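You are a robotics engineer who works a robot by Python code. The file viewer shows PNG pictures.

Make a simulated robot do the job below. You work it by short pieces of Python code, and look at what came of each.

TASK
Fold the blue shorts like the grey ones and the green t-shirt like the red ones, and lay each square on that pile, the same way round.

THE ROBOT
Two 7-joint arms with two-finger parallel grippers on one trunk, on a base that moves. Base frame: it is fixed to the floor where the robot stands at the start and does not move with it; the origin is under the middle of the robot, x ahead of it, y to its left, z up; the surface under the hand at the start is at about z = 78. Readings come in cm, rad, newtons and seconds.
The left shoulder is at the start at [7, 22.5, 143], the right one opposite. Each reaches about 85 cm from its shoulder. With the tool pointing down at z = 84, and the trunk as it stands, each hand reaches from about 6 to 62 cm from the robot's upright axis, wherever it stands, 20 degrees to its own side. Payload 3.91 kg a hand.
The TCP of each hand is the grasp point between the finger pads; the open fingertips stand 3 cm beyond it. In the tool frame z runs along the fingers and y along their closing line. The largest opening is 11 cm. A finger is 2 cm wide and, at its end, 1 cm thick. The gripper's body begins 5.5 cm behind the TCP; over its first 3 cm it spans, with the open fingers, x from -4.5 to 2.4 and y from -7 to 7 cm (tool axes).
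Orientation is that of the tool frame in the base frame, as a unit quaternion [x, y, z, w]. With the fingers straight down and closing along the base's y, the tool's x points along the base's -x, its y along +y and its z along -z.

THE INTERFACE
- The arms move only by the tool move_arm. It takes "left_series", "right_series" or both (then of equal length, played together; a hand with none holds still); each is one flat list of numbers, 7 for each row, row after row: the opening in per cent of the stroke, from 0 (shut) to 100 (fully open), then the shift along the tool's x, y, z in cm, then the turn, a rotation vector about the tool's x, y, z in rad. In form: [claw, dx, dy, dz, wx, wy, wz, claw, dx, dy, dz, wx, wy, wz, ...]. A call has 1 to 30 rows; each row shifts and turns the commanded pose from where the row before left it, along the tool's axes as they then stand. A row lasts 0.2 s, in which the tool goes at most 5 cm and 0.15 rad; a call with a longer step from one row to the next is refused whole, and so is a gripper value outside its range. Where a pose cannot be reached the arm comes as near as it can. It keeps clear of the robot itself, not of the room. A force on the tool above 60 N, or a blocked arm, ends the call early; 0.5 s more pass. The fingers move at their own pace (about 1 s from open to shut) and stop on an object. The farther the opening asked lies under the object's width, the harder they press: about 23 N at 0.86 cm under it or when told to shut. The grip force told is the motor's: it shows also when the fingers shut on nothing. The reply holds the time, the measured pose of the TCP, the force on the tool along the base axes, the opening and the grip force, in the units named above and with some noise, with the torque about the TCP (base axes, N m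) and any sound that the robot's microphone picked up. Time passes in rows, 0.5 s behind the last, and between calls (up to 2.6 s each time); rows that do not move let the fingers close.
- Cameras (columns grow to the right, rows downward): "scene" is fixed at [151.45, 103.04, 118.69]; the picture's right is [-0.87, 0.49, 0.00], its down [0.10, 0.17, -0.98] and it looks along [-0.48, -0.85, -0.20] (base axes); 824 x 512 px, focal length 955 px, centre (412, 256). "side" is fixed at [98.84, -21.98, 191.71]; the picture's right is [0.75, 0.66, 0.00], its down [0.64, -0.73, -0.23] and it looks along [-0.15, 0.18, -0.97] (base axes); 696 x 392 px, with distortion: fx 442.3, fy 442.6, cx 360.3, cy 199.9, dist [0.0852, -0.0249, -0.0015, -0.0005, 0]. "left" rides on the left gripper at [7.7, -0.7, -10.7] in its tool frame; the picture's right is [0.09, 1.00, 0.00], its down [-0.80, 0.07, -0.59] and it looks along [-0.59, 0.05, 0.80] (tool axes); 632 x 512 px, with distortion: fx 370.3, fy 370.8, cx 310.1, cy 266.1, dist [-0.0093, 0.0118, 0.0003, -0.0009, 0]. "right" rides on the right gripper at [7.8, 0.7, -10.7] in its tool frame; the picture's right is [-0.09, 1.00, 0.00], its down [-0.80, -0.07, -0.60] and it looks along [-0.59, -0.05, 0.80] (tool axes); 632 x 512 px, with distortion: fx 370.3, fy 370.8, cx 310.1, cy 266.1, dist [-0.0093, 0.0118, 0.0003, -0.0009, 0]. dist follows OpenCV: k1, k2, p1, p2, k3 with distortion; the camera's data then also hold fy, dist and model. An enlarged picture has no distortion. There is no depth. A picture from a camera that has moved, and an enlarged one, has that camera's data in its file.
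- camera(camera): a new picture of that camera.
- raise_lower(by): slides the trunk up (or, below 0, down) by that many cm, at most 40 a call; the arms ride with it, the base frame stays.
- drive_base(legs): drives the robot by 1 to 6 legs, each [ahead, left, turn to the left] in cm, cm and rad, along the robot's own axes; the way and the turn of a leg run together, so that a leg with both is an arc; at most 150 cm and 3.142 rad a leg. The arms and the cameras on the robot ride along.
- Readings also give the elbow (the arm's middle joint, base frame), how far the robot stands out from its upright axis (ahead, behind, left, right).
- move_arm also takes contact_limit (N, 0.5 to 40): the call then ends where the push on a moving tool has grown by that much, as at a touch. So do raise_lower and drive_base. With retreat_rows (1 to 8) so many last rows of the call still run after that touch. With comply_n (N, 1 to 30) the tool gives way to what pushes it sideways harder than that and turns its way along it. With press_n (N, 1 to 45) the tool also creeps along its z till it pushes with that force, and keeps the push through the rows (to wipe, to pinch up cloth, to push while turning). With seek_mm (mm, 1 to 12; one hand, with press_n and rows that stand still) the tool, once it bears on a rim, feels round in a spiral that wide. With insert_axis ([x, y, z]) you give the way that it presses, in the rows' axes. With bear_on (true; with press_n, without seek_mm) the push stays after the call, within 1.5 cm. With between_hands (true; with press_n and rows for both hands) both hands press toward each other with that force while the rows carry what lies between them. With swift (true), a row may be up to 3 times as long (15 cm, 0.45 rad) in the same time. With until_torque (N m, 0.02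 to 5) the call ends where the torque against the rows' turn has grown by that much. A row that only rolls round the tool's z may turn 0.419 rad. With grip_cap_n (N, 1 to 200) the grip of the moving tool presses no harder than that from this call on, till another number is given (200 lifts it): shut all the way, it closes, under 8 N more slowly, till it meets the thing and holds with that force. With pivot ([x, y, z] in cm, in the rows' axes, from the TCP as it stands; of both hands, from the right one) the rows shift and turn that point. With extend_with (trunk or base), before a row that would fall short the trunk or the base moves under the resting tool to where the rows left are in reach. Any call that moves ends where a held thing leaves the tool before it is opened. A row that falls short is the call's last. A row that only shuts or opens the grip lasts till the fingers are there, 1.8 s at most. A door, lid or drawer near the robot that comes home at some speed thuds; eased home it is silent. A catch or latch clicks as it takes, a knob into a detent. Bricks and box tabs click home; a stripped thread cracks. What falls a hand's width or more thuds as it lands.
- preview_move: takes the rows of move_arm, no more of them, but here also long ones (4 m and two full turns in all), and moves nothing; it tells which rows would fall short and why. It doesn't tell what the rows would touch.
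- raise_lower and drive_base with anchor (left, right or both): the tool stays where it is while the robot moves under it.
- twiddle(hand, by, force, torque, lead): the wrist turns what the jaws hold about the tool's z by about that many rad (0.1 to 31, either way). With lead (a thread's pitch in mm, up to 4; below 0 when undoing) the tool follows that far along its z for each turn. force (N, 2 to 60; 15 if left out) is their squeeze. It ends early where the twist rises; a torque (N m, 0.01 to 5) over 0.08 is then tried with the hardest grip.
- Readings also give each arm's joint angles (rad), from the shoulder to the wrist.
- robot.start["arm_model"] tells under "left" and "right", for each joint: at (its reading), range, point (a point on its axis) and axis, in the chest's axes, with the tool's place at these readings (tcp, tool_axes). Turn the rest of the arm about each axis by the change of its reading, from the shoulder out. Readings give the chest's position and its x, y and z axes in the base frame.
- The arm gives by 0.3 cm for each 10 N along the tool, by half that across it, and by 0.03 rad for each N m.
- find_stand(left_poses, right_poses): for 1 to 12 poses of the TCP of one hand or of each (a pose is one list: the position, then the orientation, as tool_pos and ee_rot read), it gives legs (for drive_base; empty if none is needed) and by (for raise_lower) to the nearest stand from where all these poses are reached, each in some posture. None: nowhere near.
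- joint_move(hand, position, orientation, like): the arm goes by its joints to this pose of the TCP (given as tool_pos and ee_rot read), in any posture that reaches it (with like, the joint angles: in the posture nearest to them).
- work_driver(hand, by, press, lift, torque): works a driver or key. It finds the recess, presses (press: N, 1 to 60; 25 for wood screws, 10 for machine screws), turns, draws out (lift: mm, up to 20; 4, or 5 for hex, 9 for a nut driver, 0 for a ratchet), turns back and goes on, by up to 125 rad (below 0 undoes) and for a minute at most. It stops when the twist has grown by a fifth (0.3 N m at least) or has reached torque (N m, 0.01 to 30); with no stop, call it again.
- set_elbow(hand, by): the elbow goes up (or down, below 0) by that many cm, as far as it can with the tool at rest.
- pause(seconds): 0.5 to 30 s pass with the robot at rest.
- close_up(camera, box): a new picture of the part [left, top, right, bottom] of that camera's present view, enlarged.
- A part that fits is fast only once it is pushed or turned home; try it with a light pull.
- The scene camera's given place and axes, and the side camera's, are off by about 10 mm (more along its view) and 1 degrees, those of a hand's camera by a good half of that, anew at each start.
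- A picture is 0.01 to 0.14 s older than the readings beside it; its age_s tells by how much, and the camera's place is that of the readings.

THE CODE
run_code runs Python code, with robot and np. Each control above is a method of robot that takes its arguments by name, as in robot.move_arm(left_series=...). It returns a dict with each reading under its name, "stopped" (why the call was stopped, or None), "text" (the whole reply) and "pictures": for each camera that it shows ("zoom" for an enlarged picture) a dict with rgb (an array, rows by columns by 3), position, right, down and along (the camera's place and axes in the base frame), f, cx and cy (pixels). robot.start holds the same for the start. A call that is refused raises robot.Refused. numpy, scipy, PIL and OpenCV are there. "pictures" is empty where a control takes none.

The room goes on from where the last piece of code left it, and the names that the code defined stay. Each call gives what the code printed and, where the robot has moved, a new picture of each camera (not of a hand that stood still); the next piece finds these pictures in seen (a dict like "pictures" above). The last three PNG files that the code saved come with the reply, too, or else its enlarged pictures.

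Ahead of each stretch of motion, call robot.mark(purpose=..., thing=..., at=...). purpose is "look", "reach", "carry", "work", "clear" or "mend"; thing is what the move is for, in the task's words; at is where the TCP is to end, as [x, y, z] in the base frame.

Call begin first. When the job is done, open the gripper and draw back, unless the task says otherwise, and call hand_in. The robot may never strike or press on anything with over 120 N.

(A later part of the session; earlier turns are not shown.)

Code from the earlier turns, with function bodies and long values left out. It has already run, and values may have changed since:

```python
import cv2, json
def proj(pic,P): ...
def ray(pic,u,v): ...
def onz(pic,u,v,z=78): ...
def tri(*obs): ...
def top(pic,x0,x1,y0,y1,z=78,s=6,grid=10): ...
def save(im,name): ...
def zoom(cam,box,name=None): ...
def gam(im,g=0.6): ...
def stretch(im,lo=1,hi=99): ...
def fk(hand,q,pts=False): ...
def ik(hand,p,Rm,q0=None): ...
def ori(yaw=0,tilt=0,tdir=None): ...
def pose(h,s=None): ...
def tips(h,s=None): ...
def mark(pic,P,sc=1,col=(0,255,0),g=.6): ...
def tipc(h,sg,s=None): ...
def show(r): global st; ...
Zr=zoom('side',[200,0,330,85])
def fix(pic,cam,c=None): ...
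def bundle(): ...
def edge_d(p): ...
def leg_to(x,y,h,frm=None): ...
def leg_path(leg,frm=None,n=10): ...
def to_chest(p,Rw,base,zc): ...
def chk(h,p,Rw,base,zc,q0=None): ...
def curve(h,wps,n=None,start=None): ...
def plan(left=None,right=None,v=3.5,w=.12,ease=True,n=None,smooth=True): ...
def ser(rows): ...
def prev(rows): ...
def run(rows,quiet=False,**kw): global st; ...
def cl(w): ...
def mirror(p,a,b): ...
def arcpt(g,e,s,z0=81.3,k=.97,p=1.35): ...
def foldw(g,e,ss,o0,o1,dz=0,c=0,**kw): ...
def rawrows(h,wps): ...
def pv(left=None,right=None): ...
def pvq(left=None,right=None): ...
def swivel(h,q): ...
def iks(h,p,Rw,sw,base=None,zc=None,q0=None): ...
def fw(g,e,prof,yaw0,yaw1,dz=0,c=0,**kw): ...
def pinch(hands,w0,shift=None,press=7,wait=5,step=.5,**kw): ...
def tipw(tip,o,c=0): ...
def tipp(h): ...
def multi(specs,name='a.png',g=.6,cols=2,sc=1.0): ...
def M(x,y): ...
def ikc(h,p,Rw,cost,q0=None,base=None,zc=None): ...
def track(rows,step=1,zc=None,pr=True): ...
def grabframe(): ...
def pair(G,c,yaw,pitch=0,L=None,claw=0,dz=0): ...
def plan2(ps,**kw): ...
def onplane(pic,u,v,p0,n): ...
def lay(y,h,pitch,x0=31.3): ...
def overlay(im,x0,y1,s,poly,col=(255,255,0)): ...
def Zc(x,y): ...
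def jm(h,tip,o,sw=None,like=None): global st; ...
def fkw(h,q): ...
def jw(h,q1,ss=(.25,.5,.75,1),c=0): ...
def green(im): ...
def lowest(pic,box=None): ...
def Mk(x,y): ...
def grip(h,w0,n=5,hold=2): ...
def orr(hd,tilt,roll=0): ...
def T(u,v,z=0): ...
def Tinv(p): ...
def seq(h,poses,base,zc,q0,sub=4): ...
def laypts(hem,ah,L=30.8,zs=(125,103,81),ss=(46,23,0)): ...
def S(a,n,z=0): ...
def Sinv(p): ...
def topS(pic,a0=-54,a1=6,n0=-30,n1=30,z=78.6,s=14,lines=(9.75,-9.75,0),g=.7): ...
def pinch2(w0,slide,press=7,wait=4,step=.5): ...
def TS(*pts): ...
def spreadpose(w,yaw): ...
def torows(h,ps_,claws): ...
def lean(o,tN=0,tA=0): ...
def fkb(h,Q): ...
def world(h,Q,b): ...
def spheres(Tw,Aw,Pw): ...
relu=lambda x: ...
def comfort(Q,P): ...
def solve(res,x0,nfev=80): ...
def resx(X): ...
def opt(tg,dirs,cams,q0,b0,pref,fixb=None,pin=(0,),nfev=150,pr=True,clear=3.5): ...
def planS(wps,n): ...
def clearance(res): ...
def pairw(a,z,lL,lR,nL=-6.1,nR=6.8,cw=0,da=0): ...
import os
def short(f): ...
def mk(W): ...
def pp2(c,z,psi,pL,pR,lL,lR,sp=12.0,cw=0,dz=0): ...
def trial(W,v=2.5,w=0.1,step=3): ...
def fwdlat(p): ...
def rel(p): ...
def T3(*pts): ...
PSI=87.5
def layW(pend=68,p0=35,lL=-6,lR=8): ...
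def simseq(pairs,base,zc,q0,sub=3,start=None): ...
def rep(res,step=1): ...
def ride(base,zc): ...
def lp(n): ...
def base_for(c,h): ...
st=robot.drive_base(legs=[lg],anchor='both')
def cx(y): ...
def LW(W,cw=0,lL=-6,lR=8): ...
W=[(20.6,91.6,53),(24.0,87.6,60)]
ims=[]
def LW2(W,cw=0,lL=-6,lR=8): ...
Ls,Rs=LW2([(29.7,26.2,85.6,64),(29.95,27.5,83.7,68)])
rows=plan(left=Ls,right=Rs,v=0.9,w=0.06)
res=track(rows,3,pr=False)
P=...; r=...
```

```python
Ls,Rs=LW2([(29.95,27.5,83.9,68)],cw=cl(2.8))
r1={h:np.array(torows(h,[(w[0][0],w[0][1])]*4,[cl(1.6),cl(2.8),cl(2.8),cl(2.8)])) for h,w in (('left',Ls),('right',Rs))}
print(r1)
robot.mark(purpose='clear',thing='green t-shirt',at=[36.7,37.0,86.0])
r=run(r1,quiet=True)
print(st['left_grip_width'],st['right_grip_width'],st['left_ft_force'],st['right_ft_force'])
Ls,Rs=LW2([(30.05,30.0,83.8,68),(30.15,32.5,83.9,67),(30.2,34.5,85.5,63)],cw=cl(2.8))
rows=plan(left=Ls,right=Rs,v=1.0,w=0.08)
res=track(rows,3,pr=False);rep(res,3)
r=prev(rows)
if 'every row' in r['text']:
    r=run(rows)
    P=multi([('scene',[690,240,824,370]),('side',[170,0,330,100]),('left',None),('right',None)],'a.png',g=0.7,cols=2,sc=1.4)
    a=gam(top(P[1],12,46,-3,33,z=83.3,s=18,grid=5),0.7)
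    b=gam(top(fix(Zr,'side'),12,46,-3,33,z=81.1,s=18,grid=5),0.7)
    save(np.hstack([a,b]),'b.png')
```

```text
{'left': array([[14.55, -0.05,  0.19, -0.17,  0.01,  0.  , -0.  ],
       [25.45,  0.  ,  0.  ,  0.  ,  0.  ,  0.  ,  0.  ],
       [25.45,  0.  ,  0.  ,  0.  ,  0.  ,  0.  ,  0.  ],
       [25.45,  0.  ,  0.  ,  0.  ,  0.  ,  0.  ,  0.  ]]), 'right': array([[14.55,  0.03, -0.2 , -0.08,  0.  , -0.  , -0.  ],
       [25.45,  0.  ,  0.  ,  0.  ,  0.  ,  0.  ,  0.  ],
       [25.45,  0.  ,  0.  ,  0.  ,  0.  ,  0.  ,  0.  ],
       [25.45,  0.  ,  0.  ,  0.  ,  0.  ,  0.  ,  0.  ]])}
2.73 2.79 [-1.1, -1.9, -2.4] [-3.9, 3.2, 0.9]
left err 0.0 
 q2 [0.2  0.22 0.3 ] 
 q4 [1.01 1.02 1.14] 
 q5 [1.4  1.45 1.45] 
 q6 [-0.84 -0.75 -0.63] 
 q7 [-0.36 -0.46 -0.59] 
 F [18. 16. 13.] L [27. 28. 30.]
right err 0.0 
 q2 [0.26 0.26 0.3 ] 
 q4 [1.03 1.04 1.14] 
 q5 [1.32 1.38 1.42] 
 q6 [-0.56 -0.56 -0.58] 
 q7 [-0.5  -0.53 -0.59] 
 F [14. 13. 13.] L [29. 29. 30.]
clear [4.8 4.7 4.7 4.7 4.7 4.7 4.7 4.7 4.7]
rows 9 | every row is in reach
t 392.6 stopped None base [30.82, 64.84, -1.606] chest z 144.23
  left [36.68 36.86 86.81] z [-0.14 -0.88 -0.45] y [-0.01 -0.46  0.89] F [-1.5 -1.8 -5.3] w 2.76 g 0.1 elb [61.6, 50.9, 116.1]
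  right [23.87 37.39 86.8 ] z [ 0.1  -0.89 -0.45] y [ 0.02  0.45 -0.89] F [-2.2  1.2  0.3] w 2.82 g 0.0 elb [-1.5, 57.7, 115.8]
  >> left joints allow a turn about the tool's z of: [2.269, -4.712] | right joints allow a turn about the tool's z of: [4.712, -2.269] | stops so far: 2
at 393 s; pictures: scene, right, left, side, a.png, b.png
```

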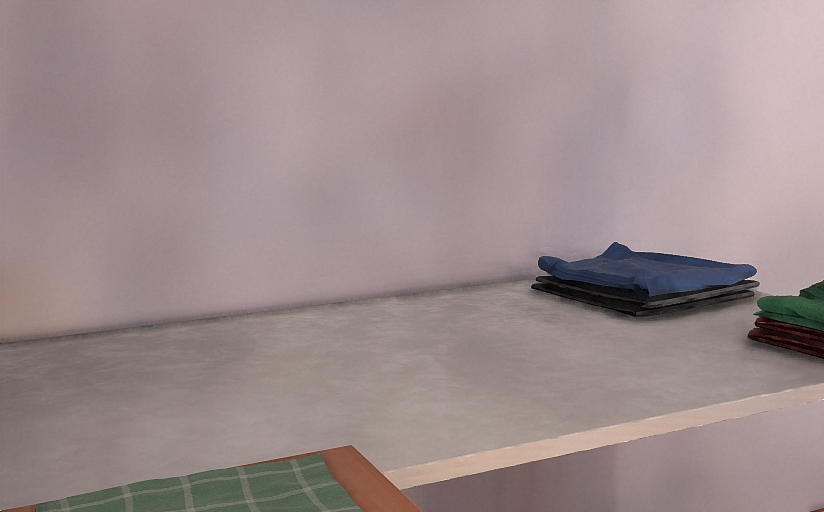

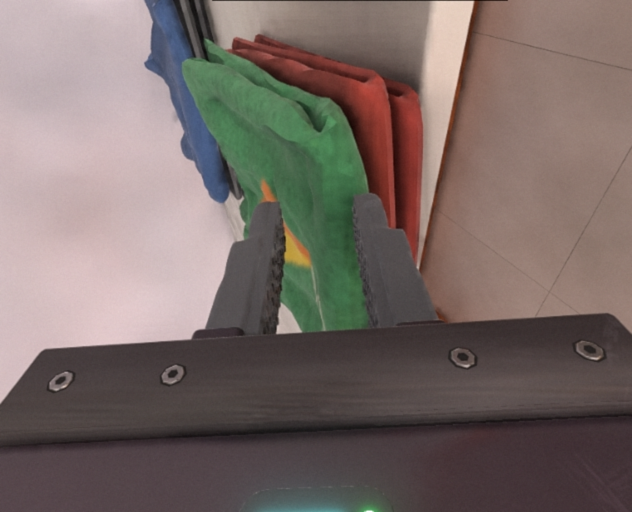

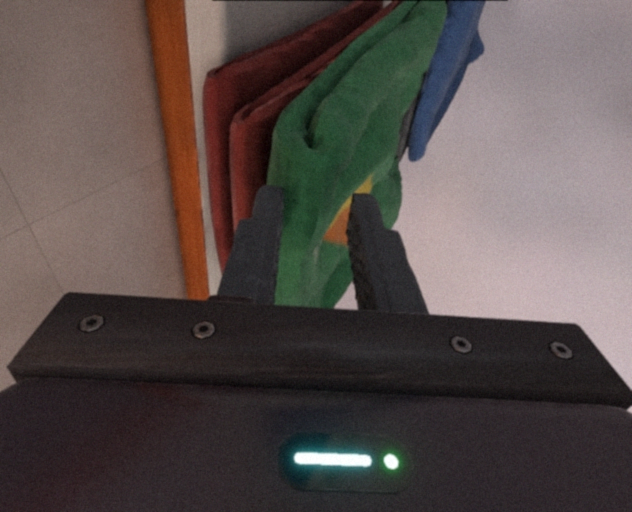

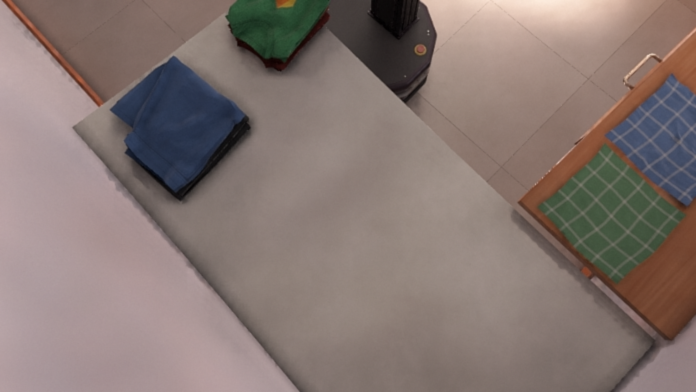

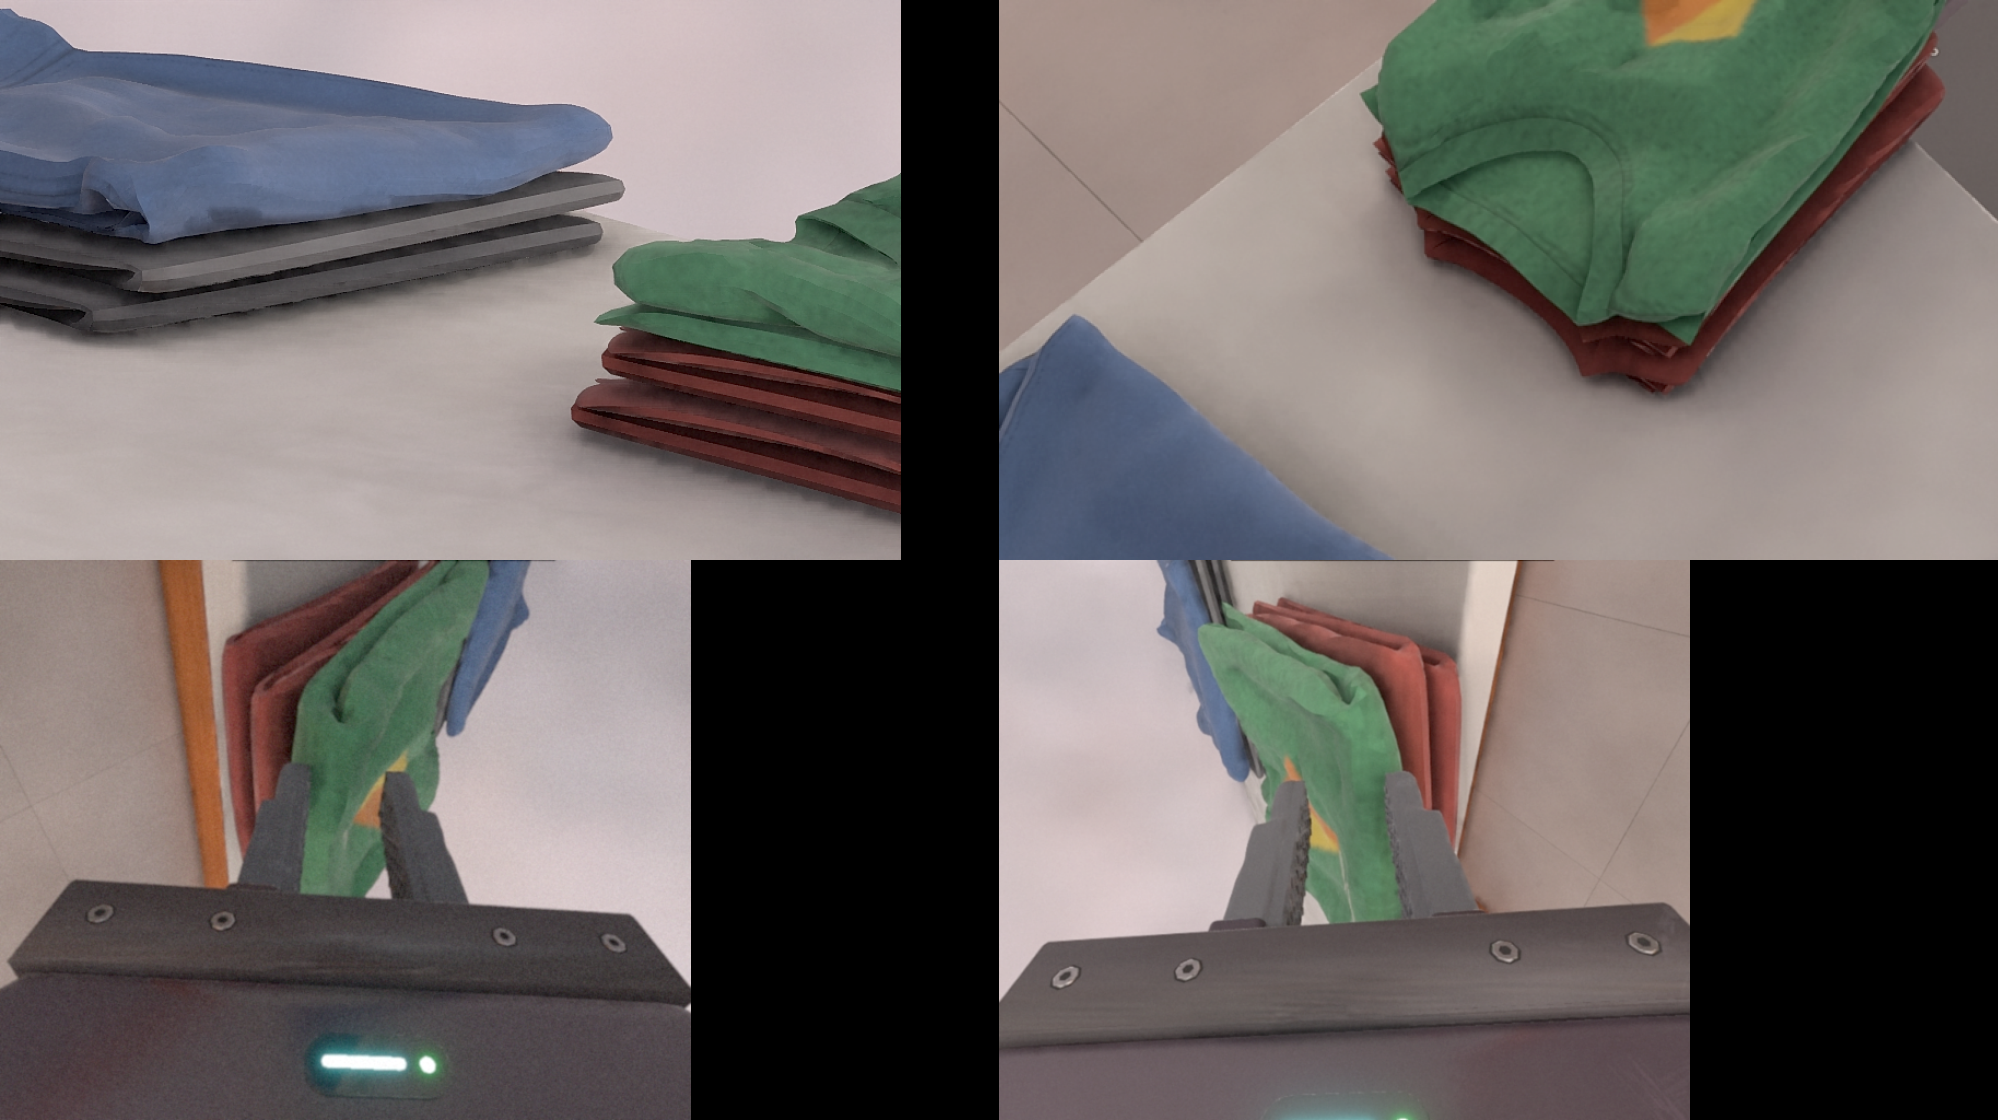

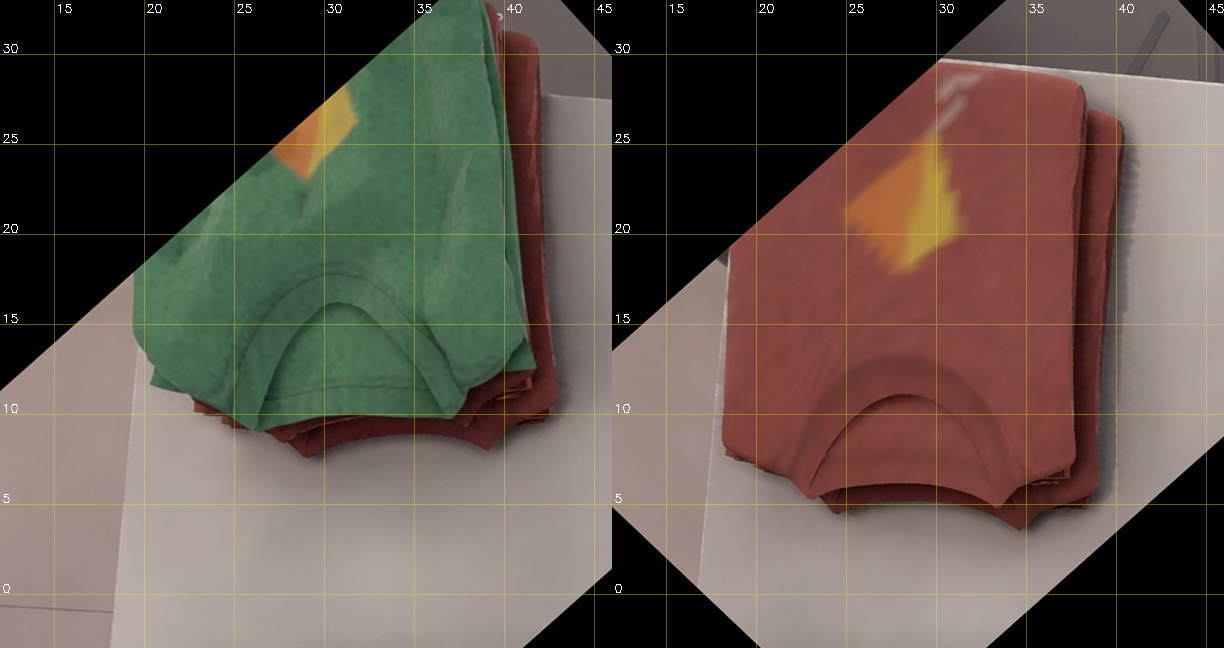

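```python
Zn=fix(zoom('side',[200,0,350,85]),'side')
a=gam(top(Zn,20,46,0,36,z=79.2,s=24,grid=2),0.55)
b=gam(top(fix(Zr,'side'),20,46,0,36,z=79.2,s=24,grid=2),0.55)
save(np.hstack([a,b]),'b.png')
P=multi([('left',[150,0,450,243]),('right',[180,0,480,243])],'a.png',g=0.6,cols=2,sc=1.8)
```

```text
at 393 s; pictures: b.png, a.png
```

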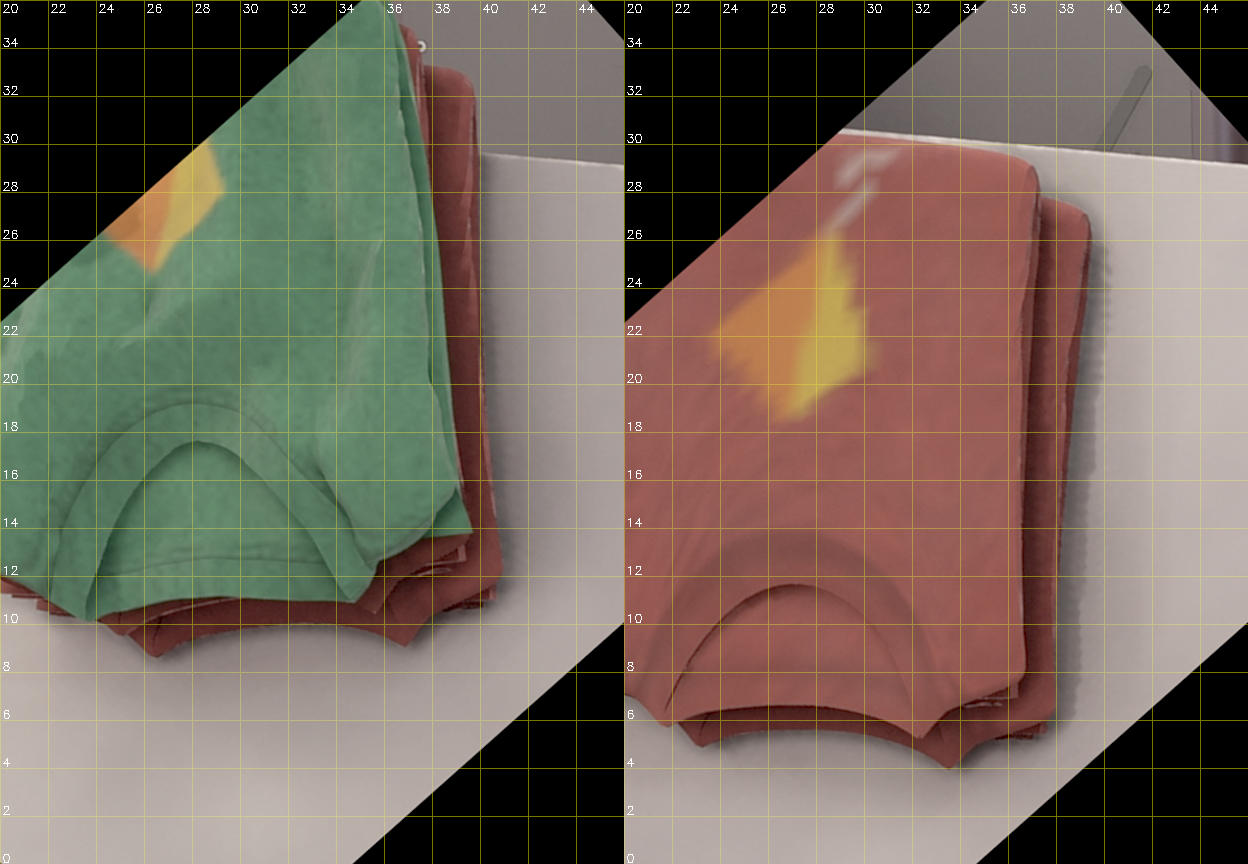

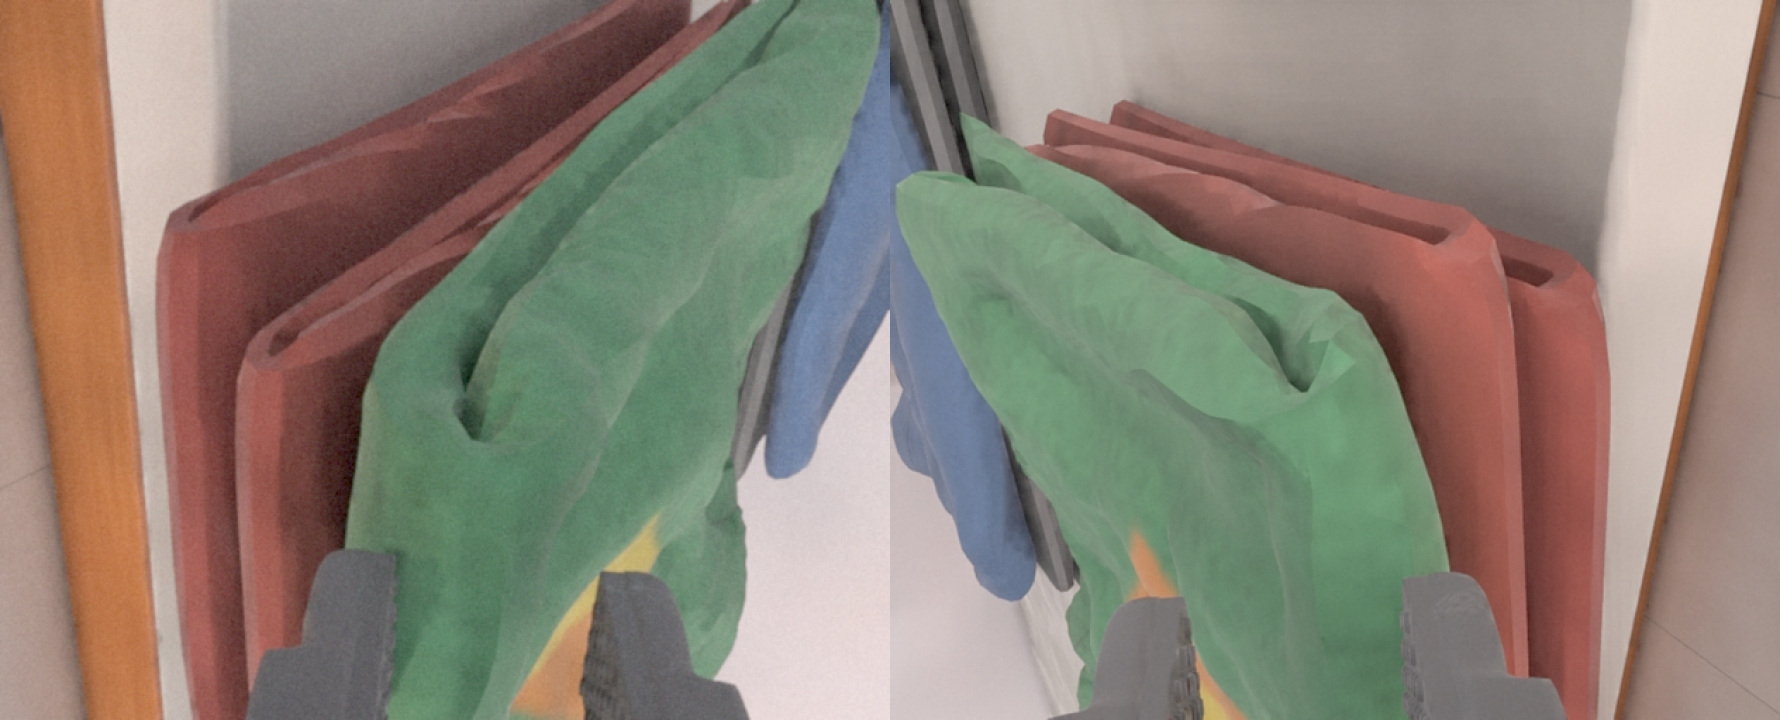

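```python
def HW(xl,yl,xr,yr,z,p,cw):
    l,r=pp2((30,30),z,PSI,-p,-p,-6,8)
    return tipw([xl,yl,z],l[1],cw),tipw([xr,yr,z],r[1],cw)
W=[HW(36.5,36.6,24.1,36.6,84.3,63,cl(1.5)),HW(36.8,36.9,24.0,36.3,81.3,64,0),HW(36.8,35.7,24.0,34.9,79.8,65,0)]
Ls=[w[0] for w in W];Rs=[w[1] for w in W]
rowsA=plan(left=Ls,right=Rs,v=1.2,w=0.08)
res=track(rowsA,2,pr=False);rep(res,2)
r=prev(rowsA)
W2_=W+[HW(36.7,32,23.9,32,79.8,65,0),HW(36.6,29.1,23.8,29.85,79.8,65,0)]
rows=plan(left=[w[0] for w in W2_],right=[w[1] for w in W2_],v=1.2,w=0.08)
res=track(rows,2,pr=False);rep(res,2)
r=prev(rows)
# gripper body corners against the table at the end of the push
for k,h in enumerate(['left','right']):
    p,R,_=W2_[-1][k]
    pts=np.array([p+R.apply([x,y,-5.5]) for x in(-4.5,2.4) for y in(-7,7)])
    print(h,pts.round(1).tolist(),[round(float(edge_d(q)),1) for q in pts])
```

```text
left err 0.0 
 q2 [0.35 0.33 0.28 0.23] 
 q4 [1.26 1.19 1.04 0.89] 
 q5 [1.45 1.45 1.41 1.37] 
 q6 [-0.58 -0.53 -0.5  -0.47] 
 q7 [-0.68 -0.67 -0.57 -0.48] 
 F [12. 10.  9.  9.] L [31. 31. 29. 27.]
right err 0.0 
 q2 [0.39 0.36 0.3  0.23] 
 q4 [1.29 1.23 1.07 0.92] 
 q5 [1.32 1.32 1.29 1.26] 
 q6 [-0.36 -0.34 -0.31 -0.27] 
 q7 [-0.77 -0.74 -0.66 -0.58] 
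 F [8. 7. 7. 7.] L [32. 31. 29. 28.]
clear [4.8 5.  5.1 5.3 5.5 5.5 5.5 5.5]
rows 8 | every row is in reach
left err 0.0 
 q2 [0.35 0.33 0.28 0.22 0.22 0.23 0.23] 
 q4 [1.26 1.19 1.04 0.88 0.87 0.88 0.88] 
 q5 [1.45 1.45 1.41 1.36 1.32 1.27 1.23] 
 q6 [-0.58 -0.53 -0.5  -0.47 -0.47 -0.47 -0.48] 
 q7 [-0.68 -0.67 -0.58 -0.48 -0.46 -0.44 -0.42] 
 F [12. 10.  9.  9.  9. 11. 12.] L [31. 31. 29. 27. 27. 28. 28.]
right err 0.0 
 q2 [0.39 0.36 0.3  0.23 0.22 0.23 0.23] 
 q4 [1.29 1.23 1.08 0.91 0.89 0.9  0.89] 
 q5 [1.32 1.32 1.3  1.26 1.23 1.19 1.16] 
 q6 [-0.36 -0.34 -0.31 -0.26 -0.26 -0.27 -0.28] 
 q7 [-0.77 -0.74 -0.66 -0.57 -0.56 -0.55 -0.54] 
 F [8. 7. 7. 7. 7. 8. 9.] L [32. 31. 29. 27. 27. 27. 27.]
clear [4.8 5.  5.1 5.3 5.5 5.5 5.5 5.5 5.5 5.5 5.5 5.5 5.5 5.5]
rows 14 | every row is in reach
left [[33.5, 40.3, 77.2], [33.2, 34.4, 89.9], [40.3, 39.3, 76.9], [40.1, 33.4, 89.6]] [9.5, 3.6, 9.2, 3.3]
right [[27.3, 34.9, 90.0], [27.6, 40.9, 77.3], [20.4, 34.4, 89.6], [20.7, 40.3, 76.9]] [3.6, 9.5, 2.4, 8.3]
at 393 s; pictures: scene, side
```

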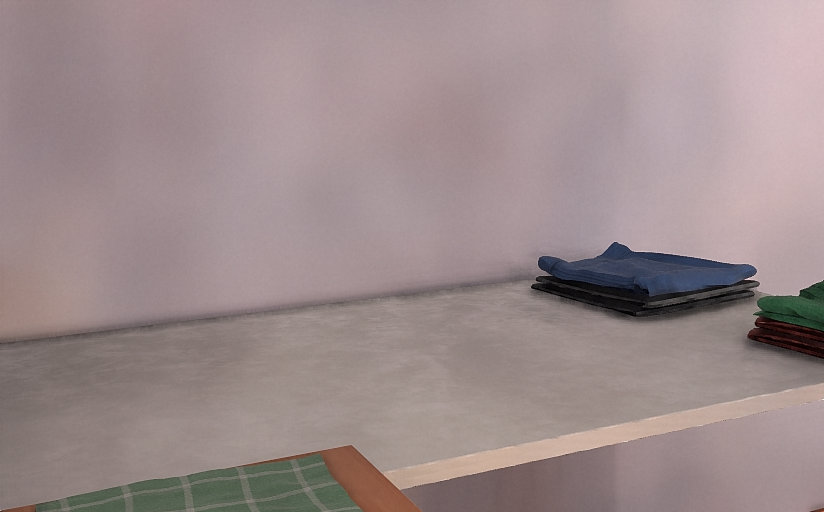

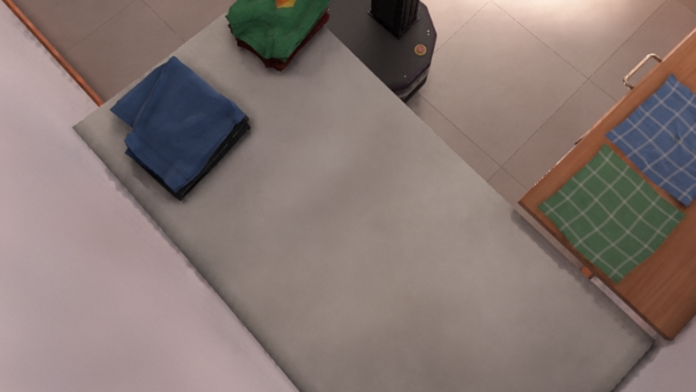

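```python
robot.mark(purpose='mend',thing='red pile',at=[float(x) for x in Ls[-1][0]])
r=run(rowsA)
print(tipp('left'),tipp('right'))
P=multi([('left',[150,20,450,263]),('right',[180,20,480,263])],'a.png',g=0.6,cols=2,sc=1.6)
```

```text
t 394.7 stopped None base [30.82, 64.84, -1.606] chest z 144.18
  left [37.18 38.35 81.05] z [-0.14 -0.9  -0.42] y [-0.02 -0.42  0.91] F [-1.5  0.9 -2.7] w 0.0 g 18.0 elb [58.0, 57.2, 114.5]
  right [23.77 37.57 81.07] z [ 0.1  -0.9  -0.42] y [ 0.01  0.42 -0.91] F [-3.1  2.4 -1.4] w 0.0 g 17.6 elb [3.5, 60.0, 114.5]
  >> left joints allow a turn about the tool's z of: [2.793, -4.538] | right joints allow a turn about the tool's z of: [4.538, -2.793] | stops so far: 2
[36.75 35.66 79.8 ] [24.06 34.86 79.81]
at 395 s; pictures: scene, right, left, side, a.png
```

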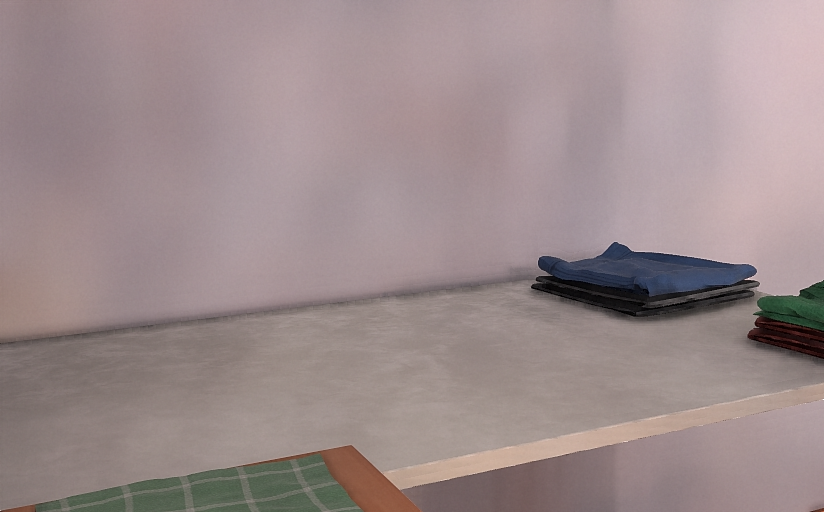

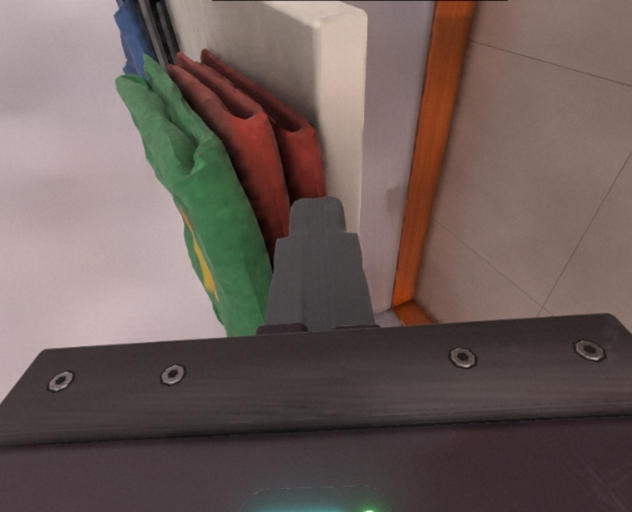

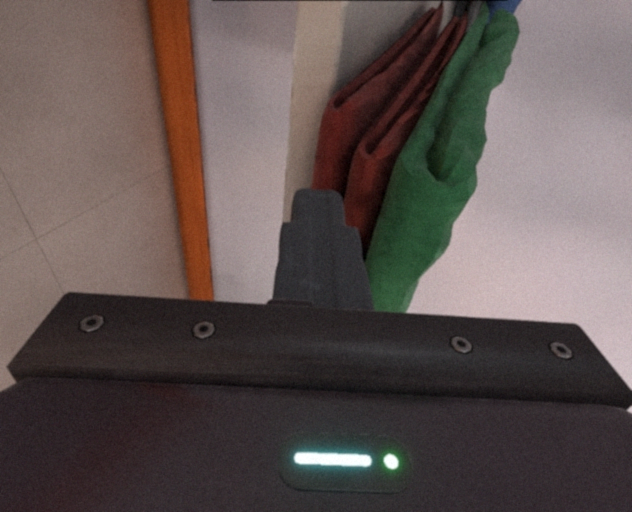

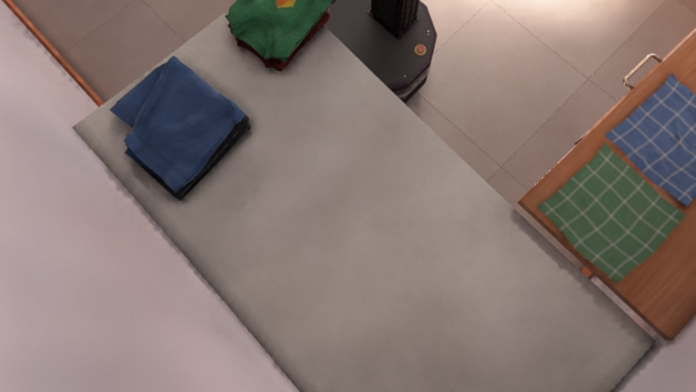

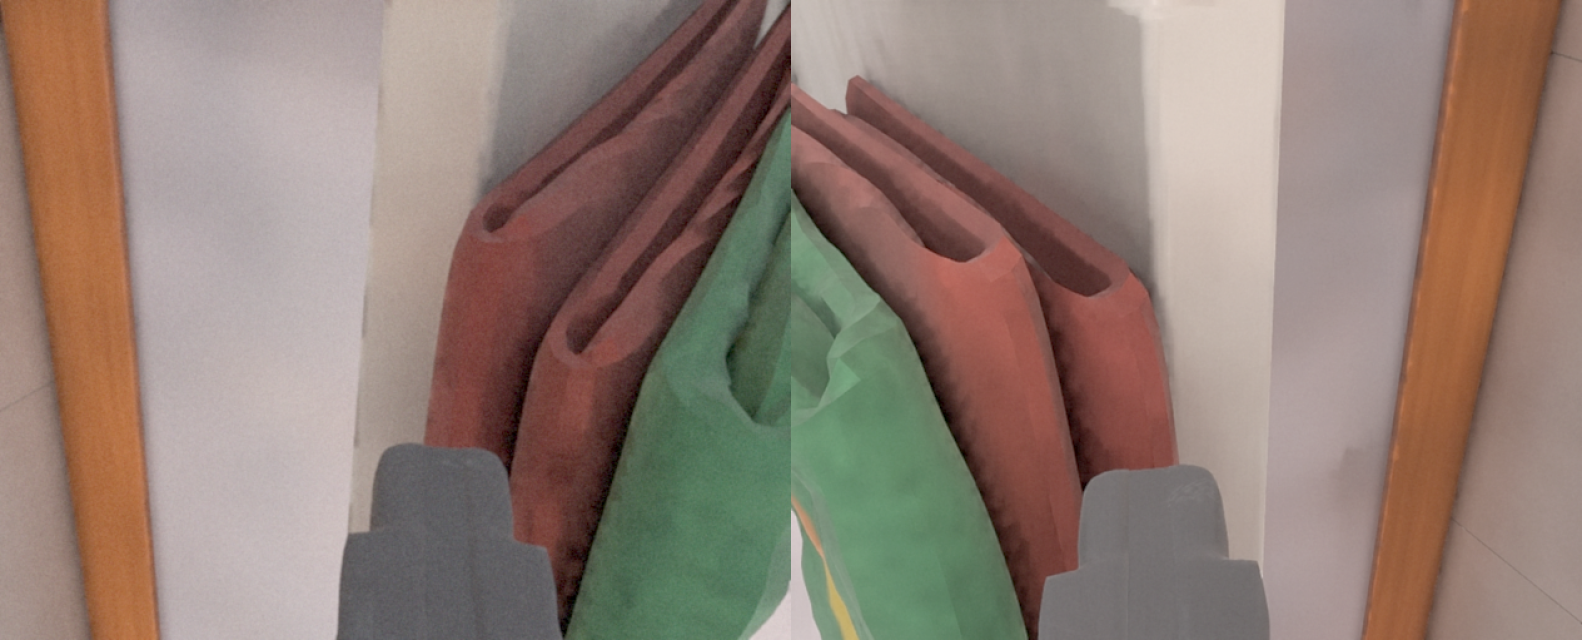

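```python
fs=sorted(f[:-5] for f in os.listdir('pics') if f.endswith('json'))
print(fs[-16:])
zs=[f for f in fs if 'zoom' in f][-4:]
pl,pr_=fix(lp(zs[0]),'left'),fix(lp(zs[1]),'right')
print(pl['position'],pr_['position'],pl['rgb'].shape)
k=pl['rgb'].shape[0]/720
def old(p,x,y): return (p,(x%890+0.5)*k-0.5,(y+0.5)*k-0.5)
for nm,o,n_ in [('L top',old(pl,262,358),(572,358)),('L low',old(pl,180,225),(487,234)),('R top',old(pr_,1470,243),(985,258)),('R low',old(pr_,1562,280),(1110,293)),('L green',old(pl,478,438),(758,424)),('R green',old(pr_,1305,392),(812,408))]:
    p,e=tri(o,M(*n_));print(nm,p.round(1),np.round(e,2))
```

```text
['620_right', '620_scene', '620_side', '621_zoom', '622_zoom', '623_zoom', '626_left', '626_right', '626_scene', '626_side', '628_zoom', '629_zoom', '630_left', '630_right', '630_scene', '630_side']
[45.73 46.22 90.65] [15.49 46.2  90.56] (511, 632, 3)
L top [38.6 33.5 80.9] [0.02 0.02]
L low [39.8 32.6 78.9] [0.01 0.01]
R top [20.4 32.2 80.9] [0.03 0.03]
R low [21.6 31.7 78.8] [0.02 0.02]
L green [37.8 32.4 84. ] [0.02 0.02]
R green [21.6 32.7 84. ] [0.01 0.01]
at 395 s; pictures: none, as the robot has not moved
```

```python
W=[HW(36.75,34.2,24.05,33.3,79.8,65,0),HW(36.5,31.6,23.95,31.55,79.8,65,0),HW(36.2,29.0,23.8,29.8,79.8,65,0)]
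rows=plan(left=[w[0] for w in W],right=[w[1] for w in W],v=0.6,w=0.08)
robot.mark(purpose='mend',thing='red pile',at=[float(x) for x in W[-1][0][0]])
r=run(rows,contact_limit=15)
print(tipp('left'),tipp('right'))
Zn=fix(zoom('side',[190,0,340,85]),'side')
a=gam(top(Zn,16,44,0,34,z=79.2,s=24,grid=2),0.55)
b=gam(top(fix(Zr,'side'),16,44,0,34,z=79.2,s=24,grid=2),0.55)
save(np.hstack([a,b]),'b.png')
```

```text
t 398.2 stopped None base [30.82, 64.84, -1.606] chest z 144.18
  left [36.6  31.75 81.08] z [-0.14 -0.9  -0.42] y [-0.02 -0.42  0.91] F [ 0.8  0.9 -3.8] w 0.0 g 18.2 elb [58.1, 54.2, 114.7]
  right [23.5  32.56 81.03] z [ 0.1  -0.9  -0.42] y [ 0.02  0.42 -0.91] F [-1.5  3.2 -0.2] w 0.0 g 17.4 elb [3.3, 57.7, 114.6]
  >> left joints allow a turn about the tool's z of: [2.793, -4.538] | right joints allow a turn about the tool's z of: [4.538, -2.967] | stops so far: 2
[36.17 29.06 79.82] [23.8  29.85 79.78]
at 398 s; pictures: scene, right, left, side, b.png
```

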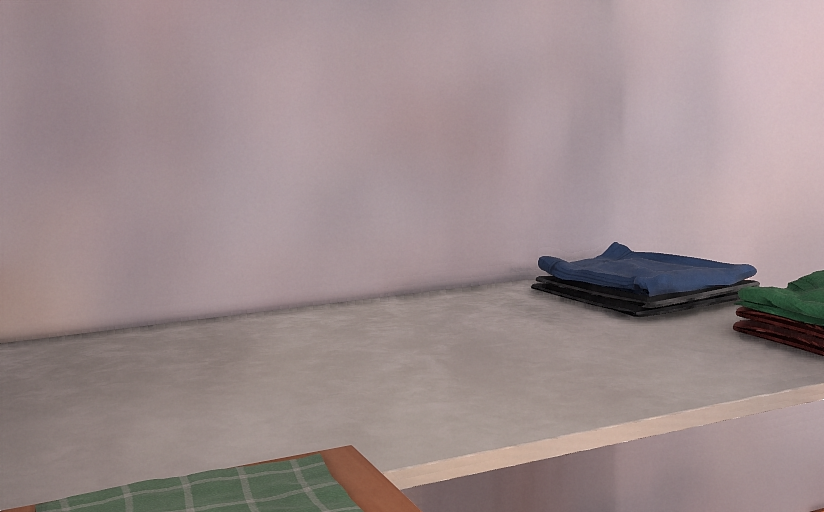

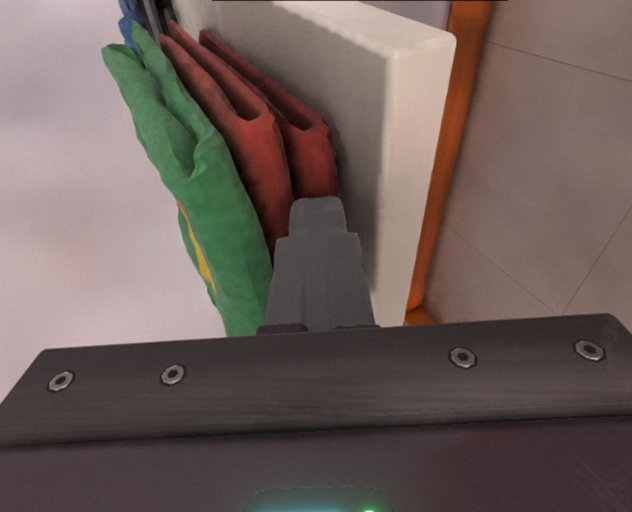

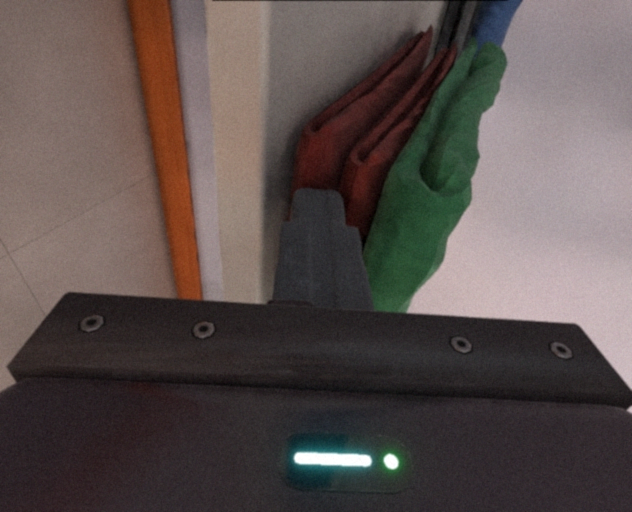

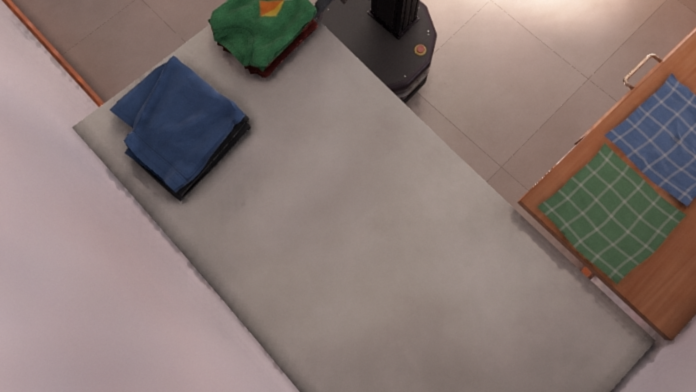

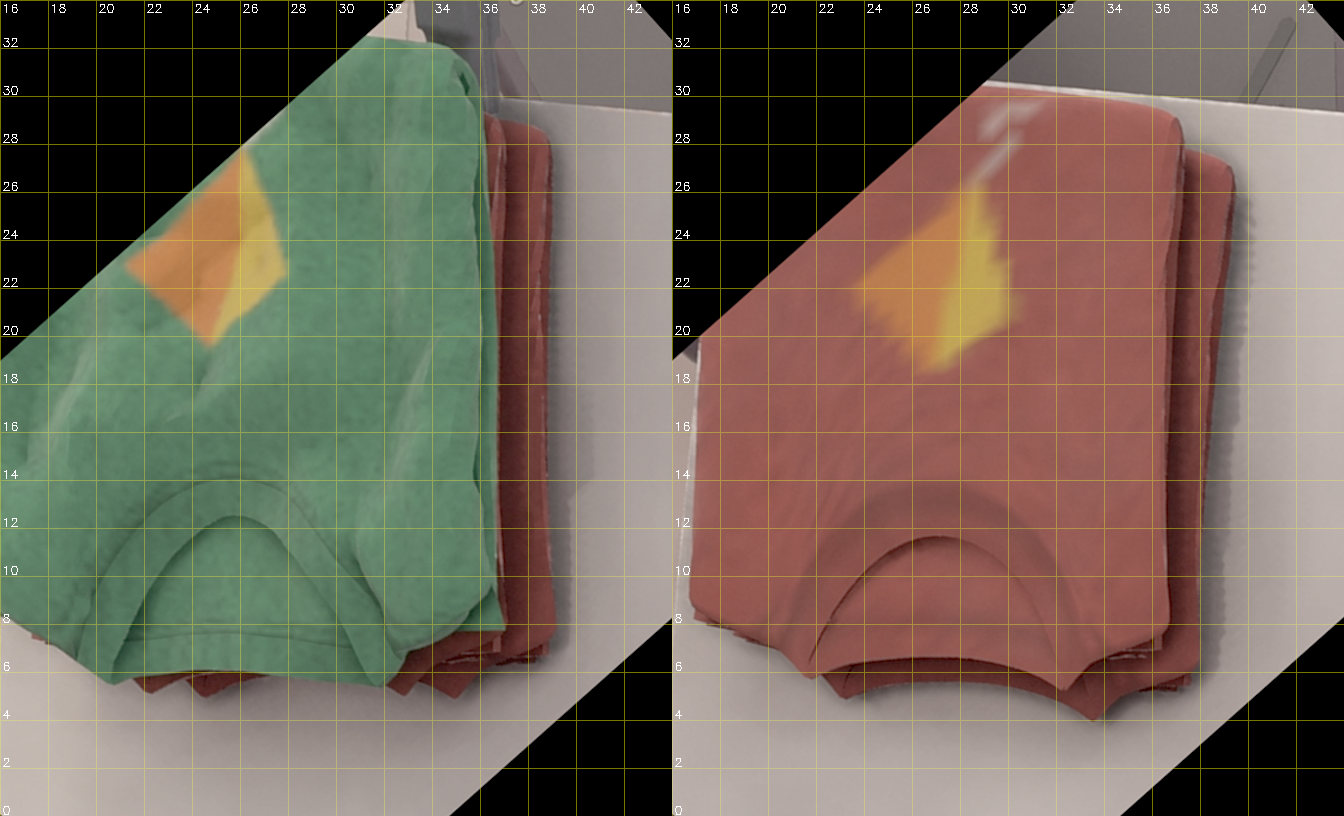

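```python
P=multi([('scene',[520,225,780,330]),('side',[100,45,260,205])],'a.png',g=0.6,cols=1,sc=1.5)
Zs=P[1]
save(gam(top(Zs,12,52,-40,0,z=82.5,s=22,grid=5),0.55),'b.png')
Zq=zoom('scene',[575,232,685,300]);save(gam(Zq['rgb'],0.55),'c.png')
```

```text
at 398 s; pictures: a.png, b.png, c.png
```

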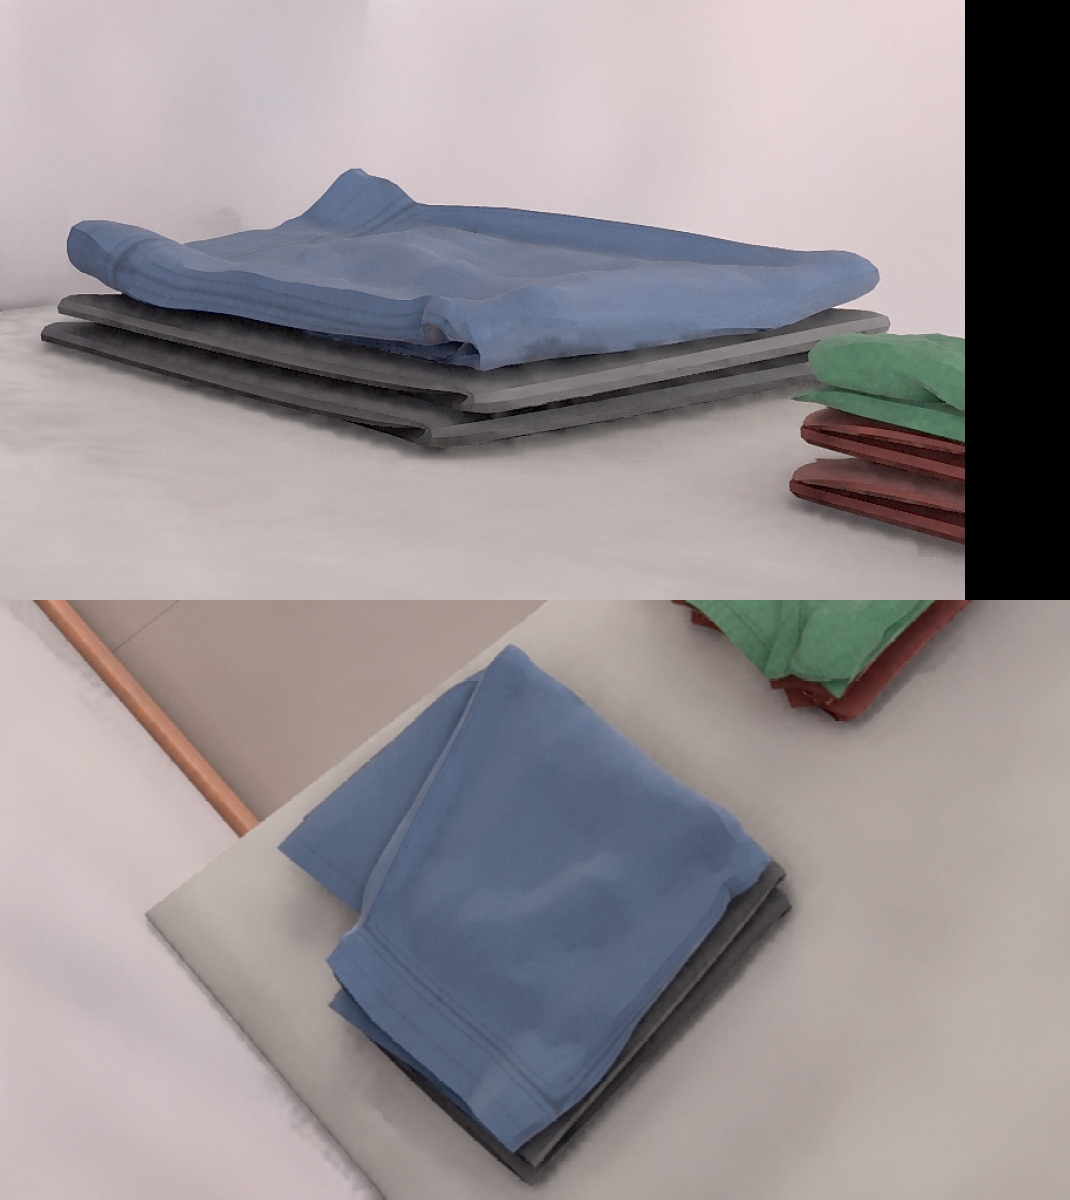

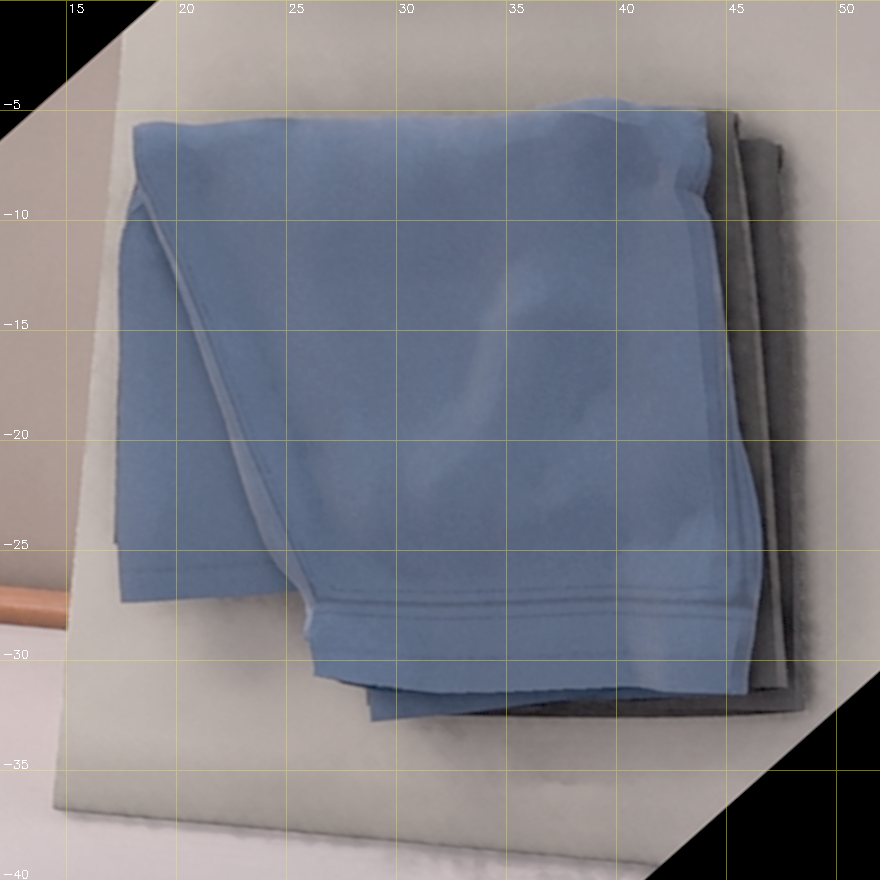

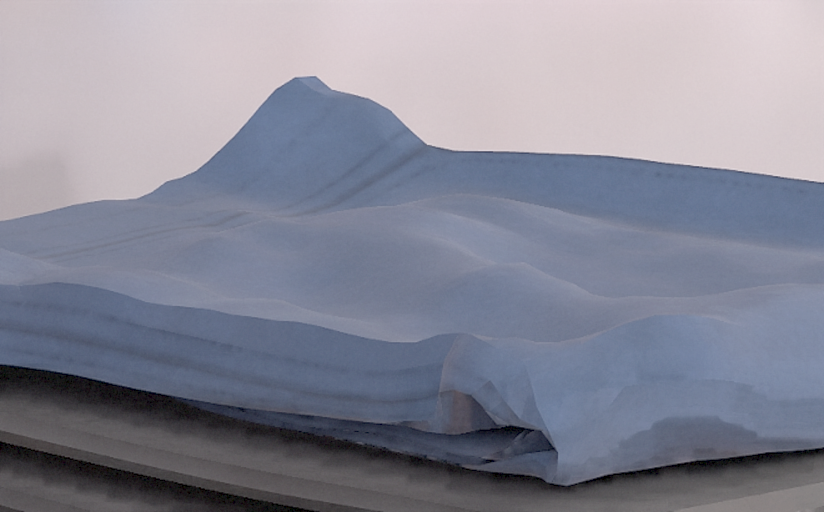

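```python
c=[]
for f in fs:
    if f.endswith('right') or f.endswith('left'):
        n=int(f.split('_')[0])
        if n>575:
            p=lp(f);uv=proj(p,[28.7,-30.3,84])[0]
            if 30<uv[0]<600 and 0<uv[1]<280: c.append((f,uv,p))
print([(f,uv.round()) for f,uv,p in c])
ims=[]
for f,uv,p in c[:12]:
    im=cv2.getRectSubPix(p['rgb'],(110,110),(float(uv[0]),float(uv[1])))
    ims.append(gam(cv2.resize(im,(440,440),interpolation=cv2.INTER_CUBIC),0.6))
while len(ims)%4: ims.append(ims[0]*0)
save(np.vstack([np.hstack(ims[i:i+4]) for i in range(0,len(ims),4)]),'a.png')
```

```text
[('583_left', array([456., 105.])), ('583_right', array([166., 106.])), ('589_left', array([454., 114.])), ('589_right', array([161.,  97.])), ('590_left', array([454., 114.])), ('591_right', array([161.,  97.])), ('596_left', array([482.,  81.])), ('597_right', array([143.,  96.])), ('598_left', array([482.,  81.])), ('598_right', array([143.,  96.])), ('603_left', array([472.,  67.])), ('604_right', array([155.,  78.])), ('605_left', array([472.,  67.])), ('605_right', array([155.,  78.])), ('610_left', array([446.,  60.])), ('611_right', array([175.,  65.])), ('612_left', array([446.,  60.])), ('612_right', array([175.,  65.])), ('618_left', array([476.,  57.])), ('619_right', array([149.,  60.])), ('620_left', array([476.,  57.])), ('620_right', array([149.,  60.])), ('626_left', array([476.,  57.])), ('626_right', array([149.,  60.])), ('630_left', array([494.,  62.])), ('630_right', array([127.,  66.]))]
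at 398 s; pictures: a.png
```

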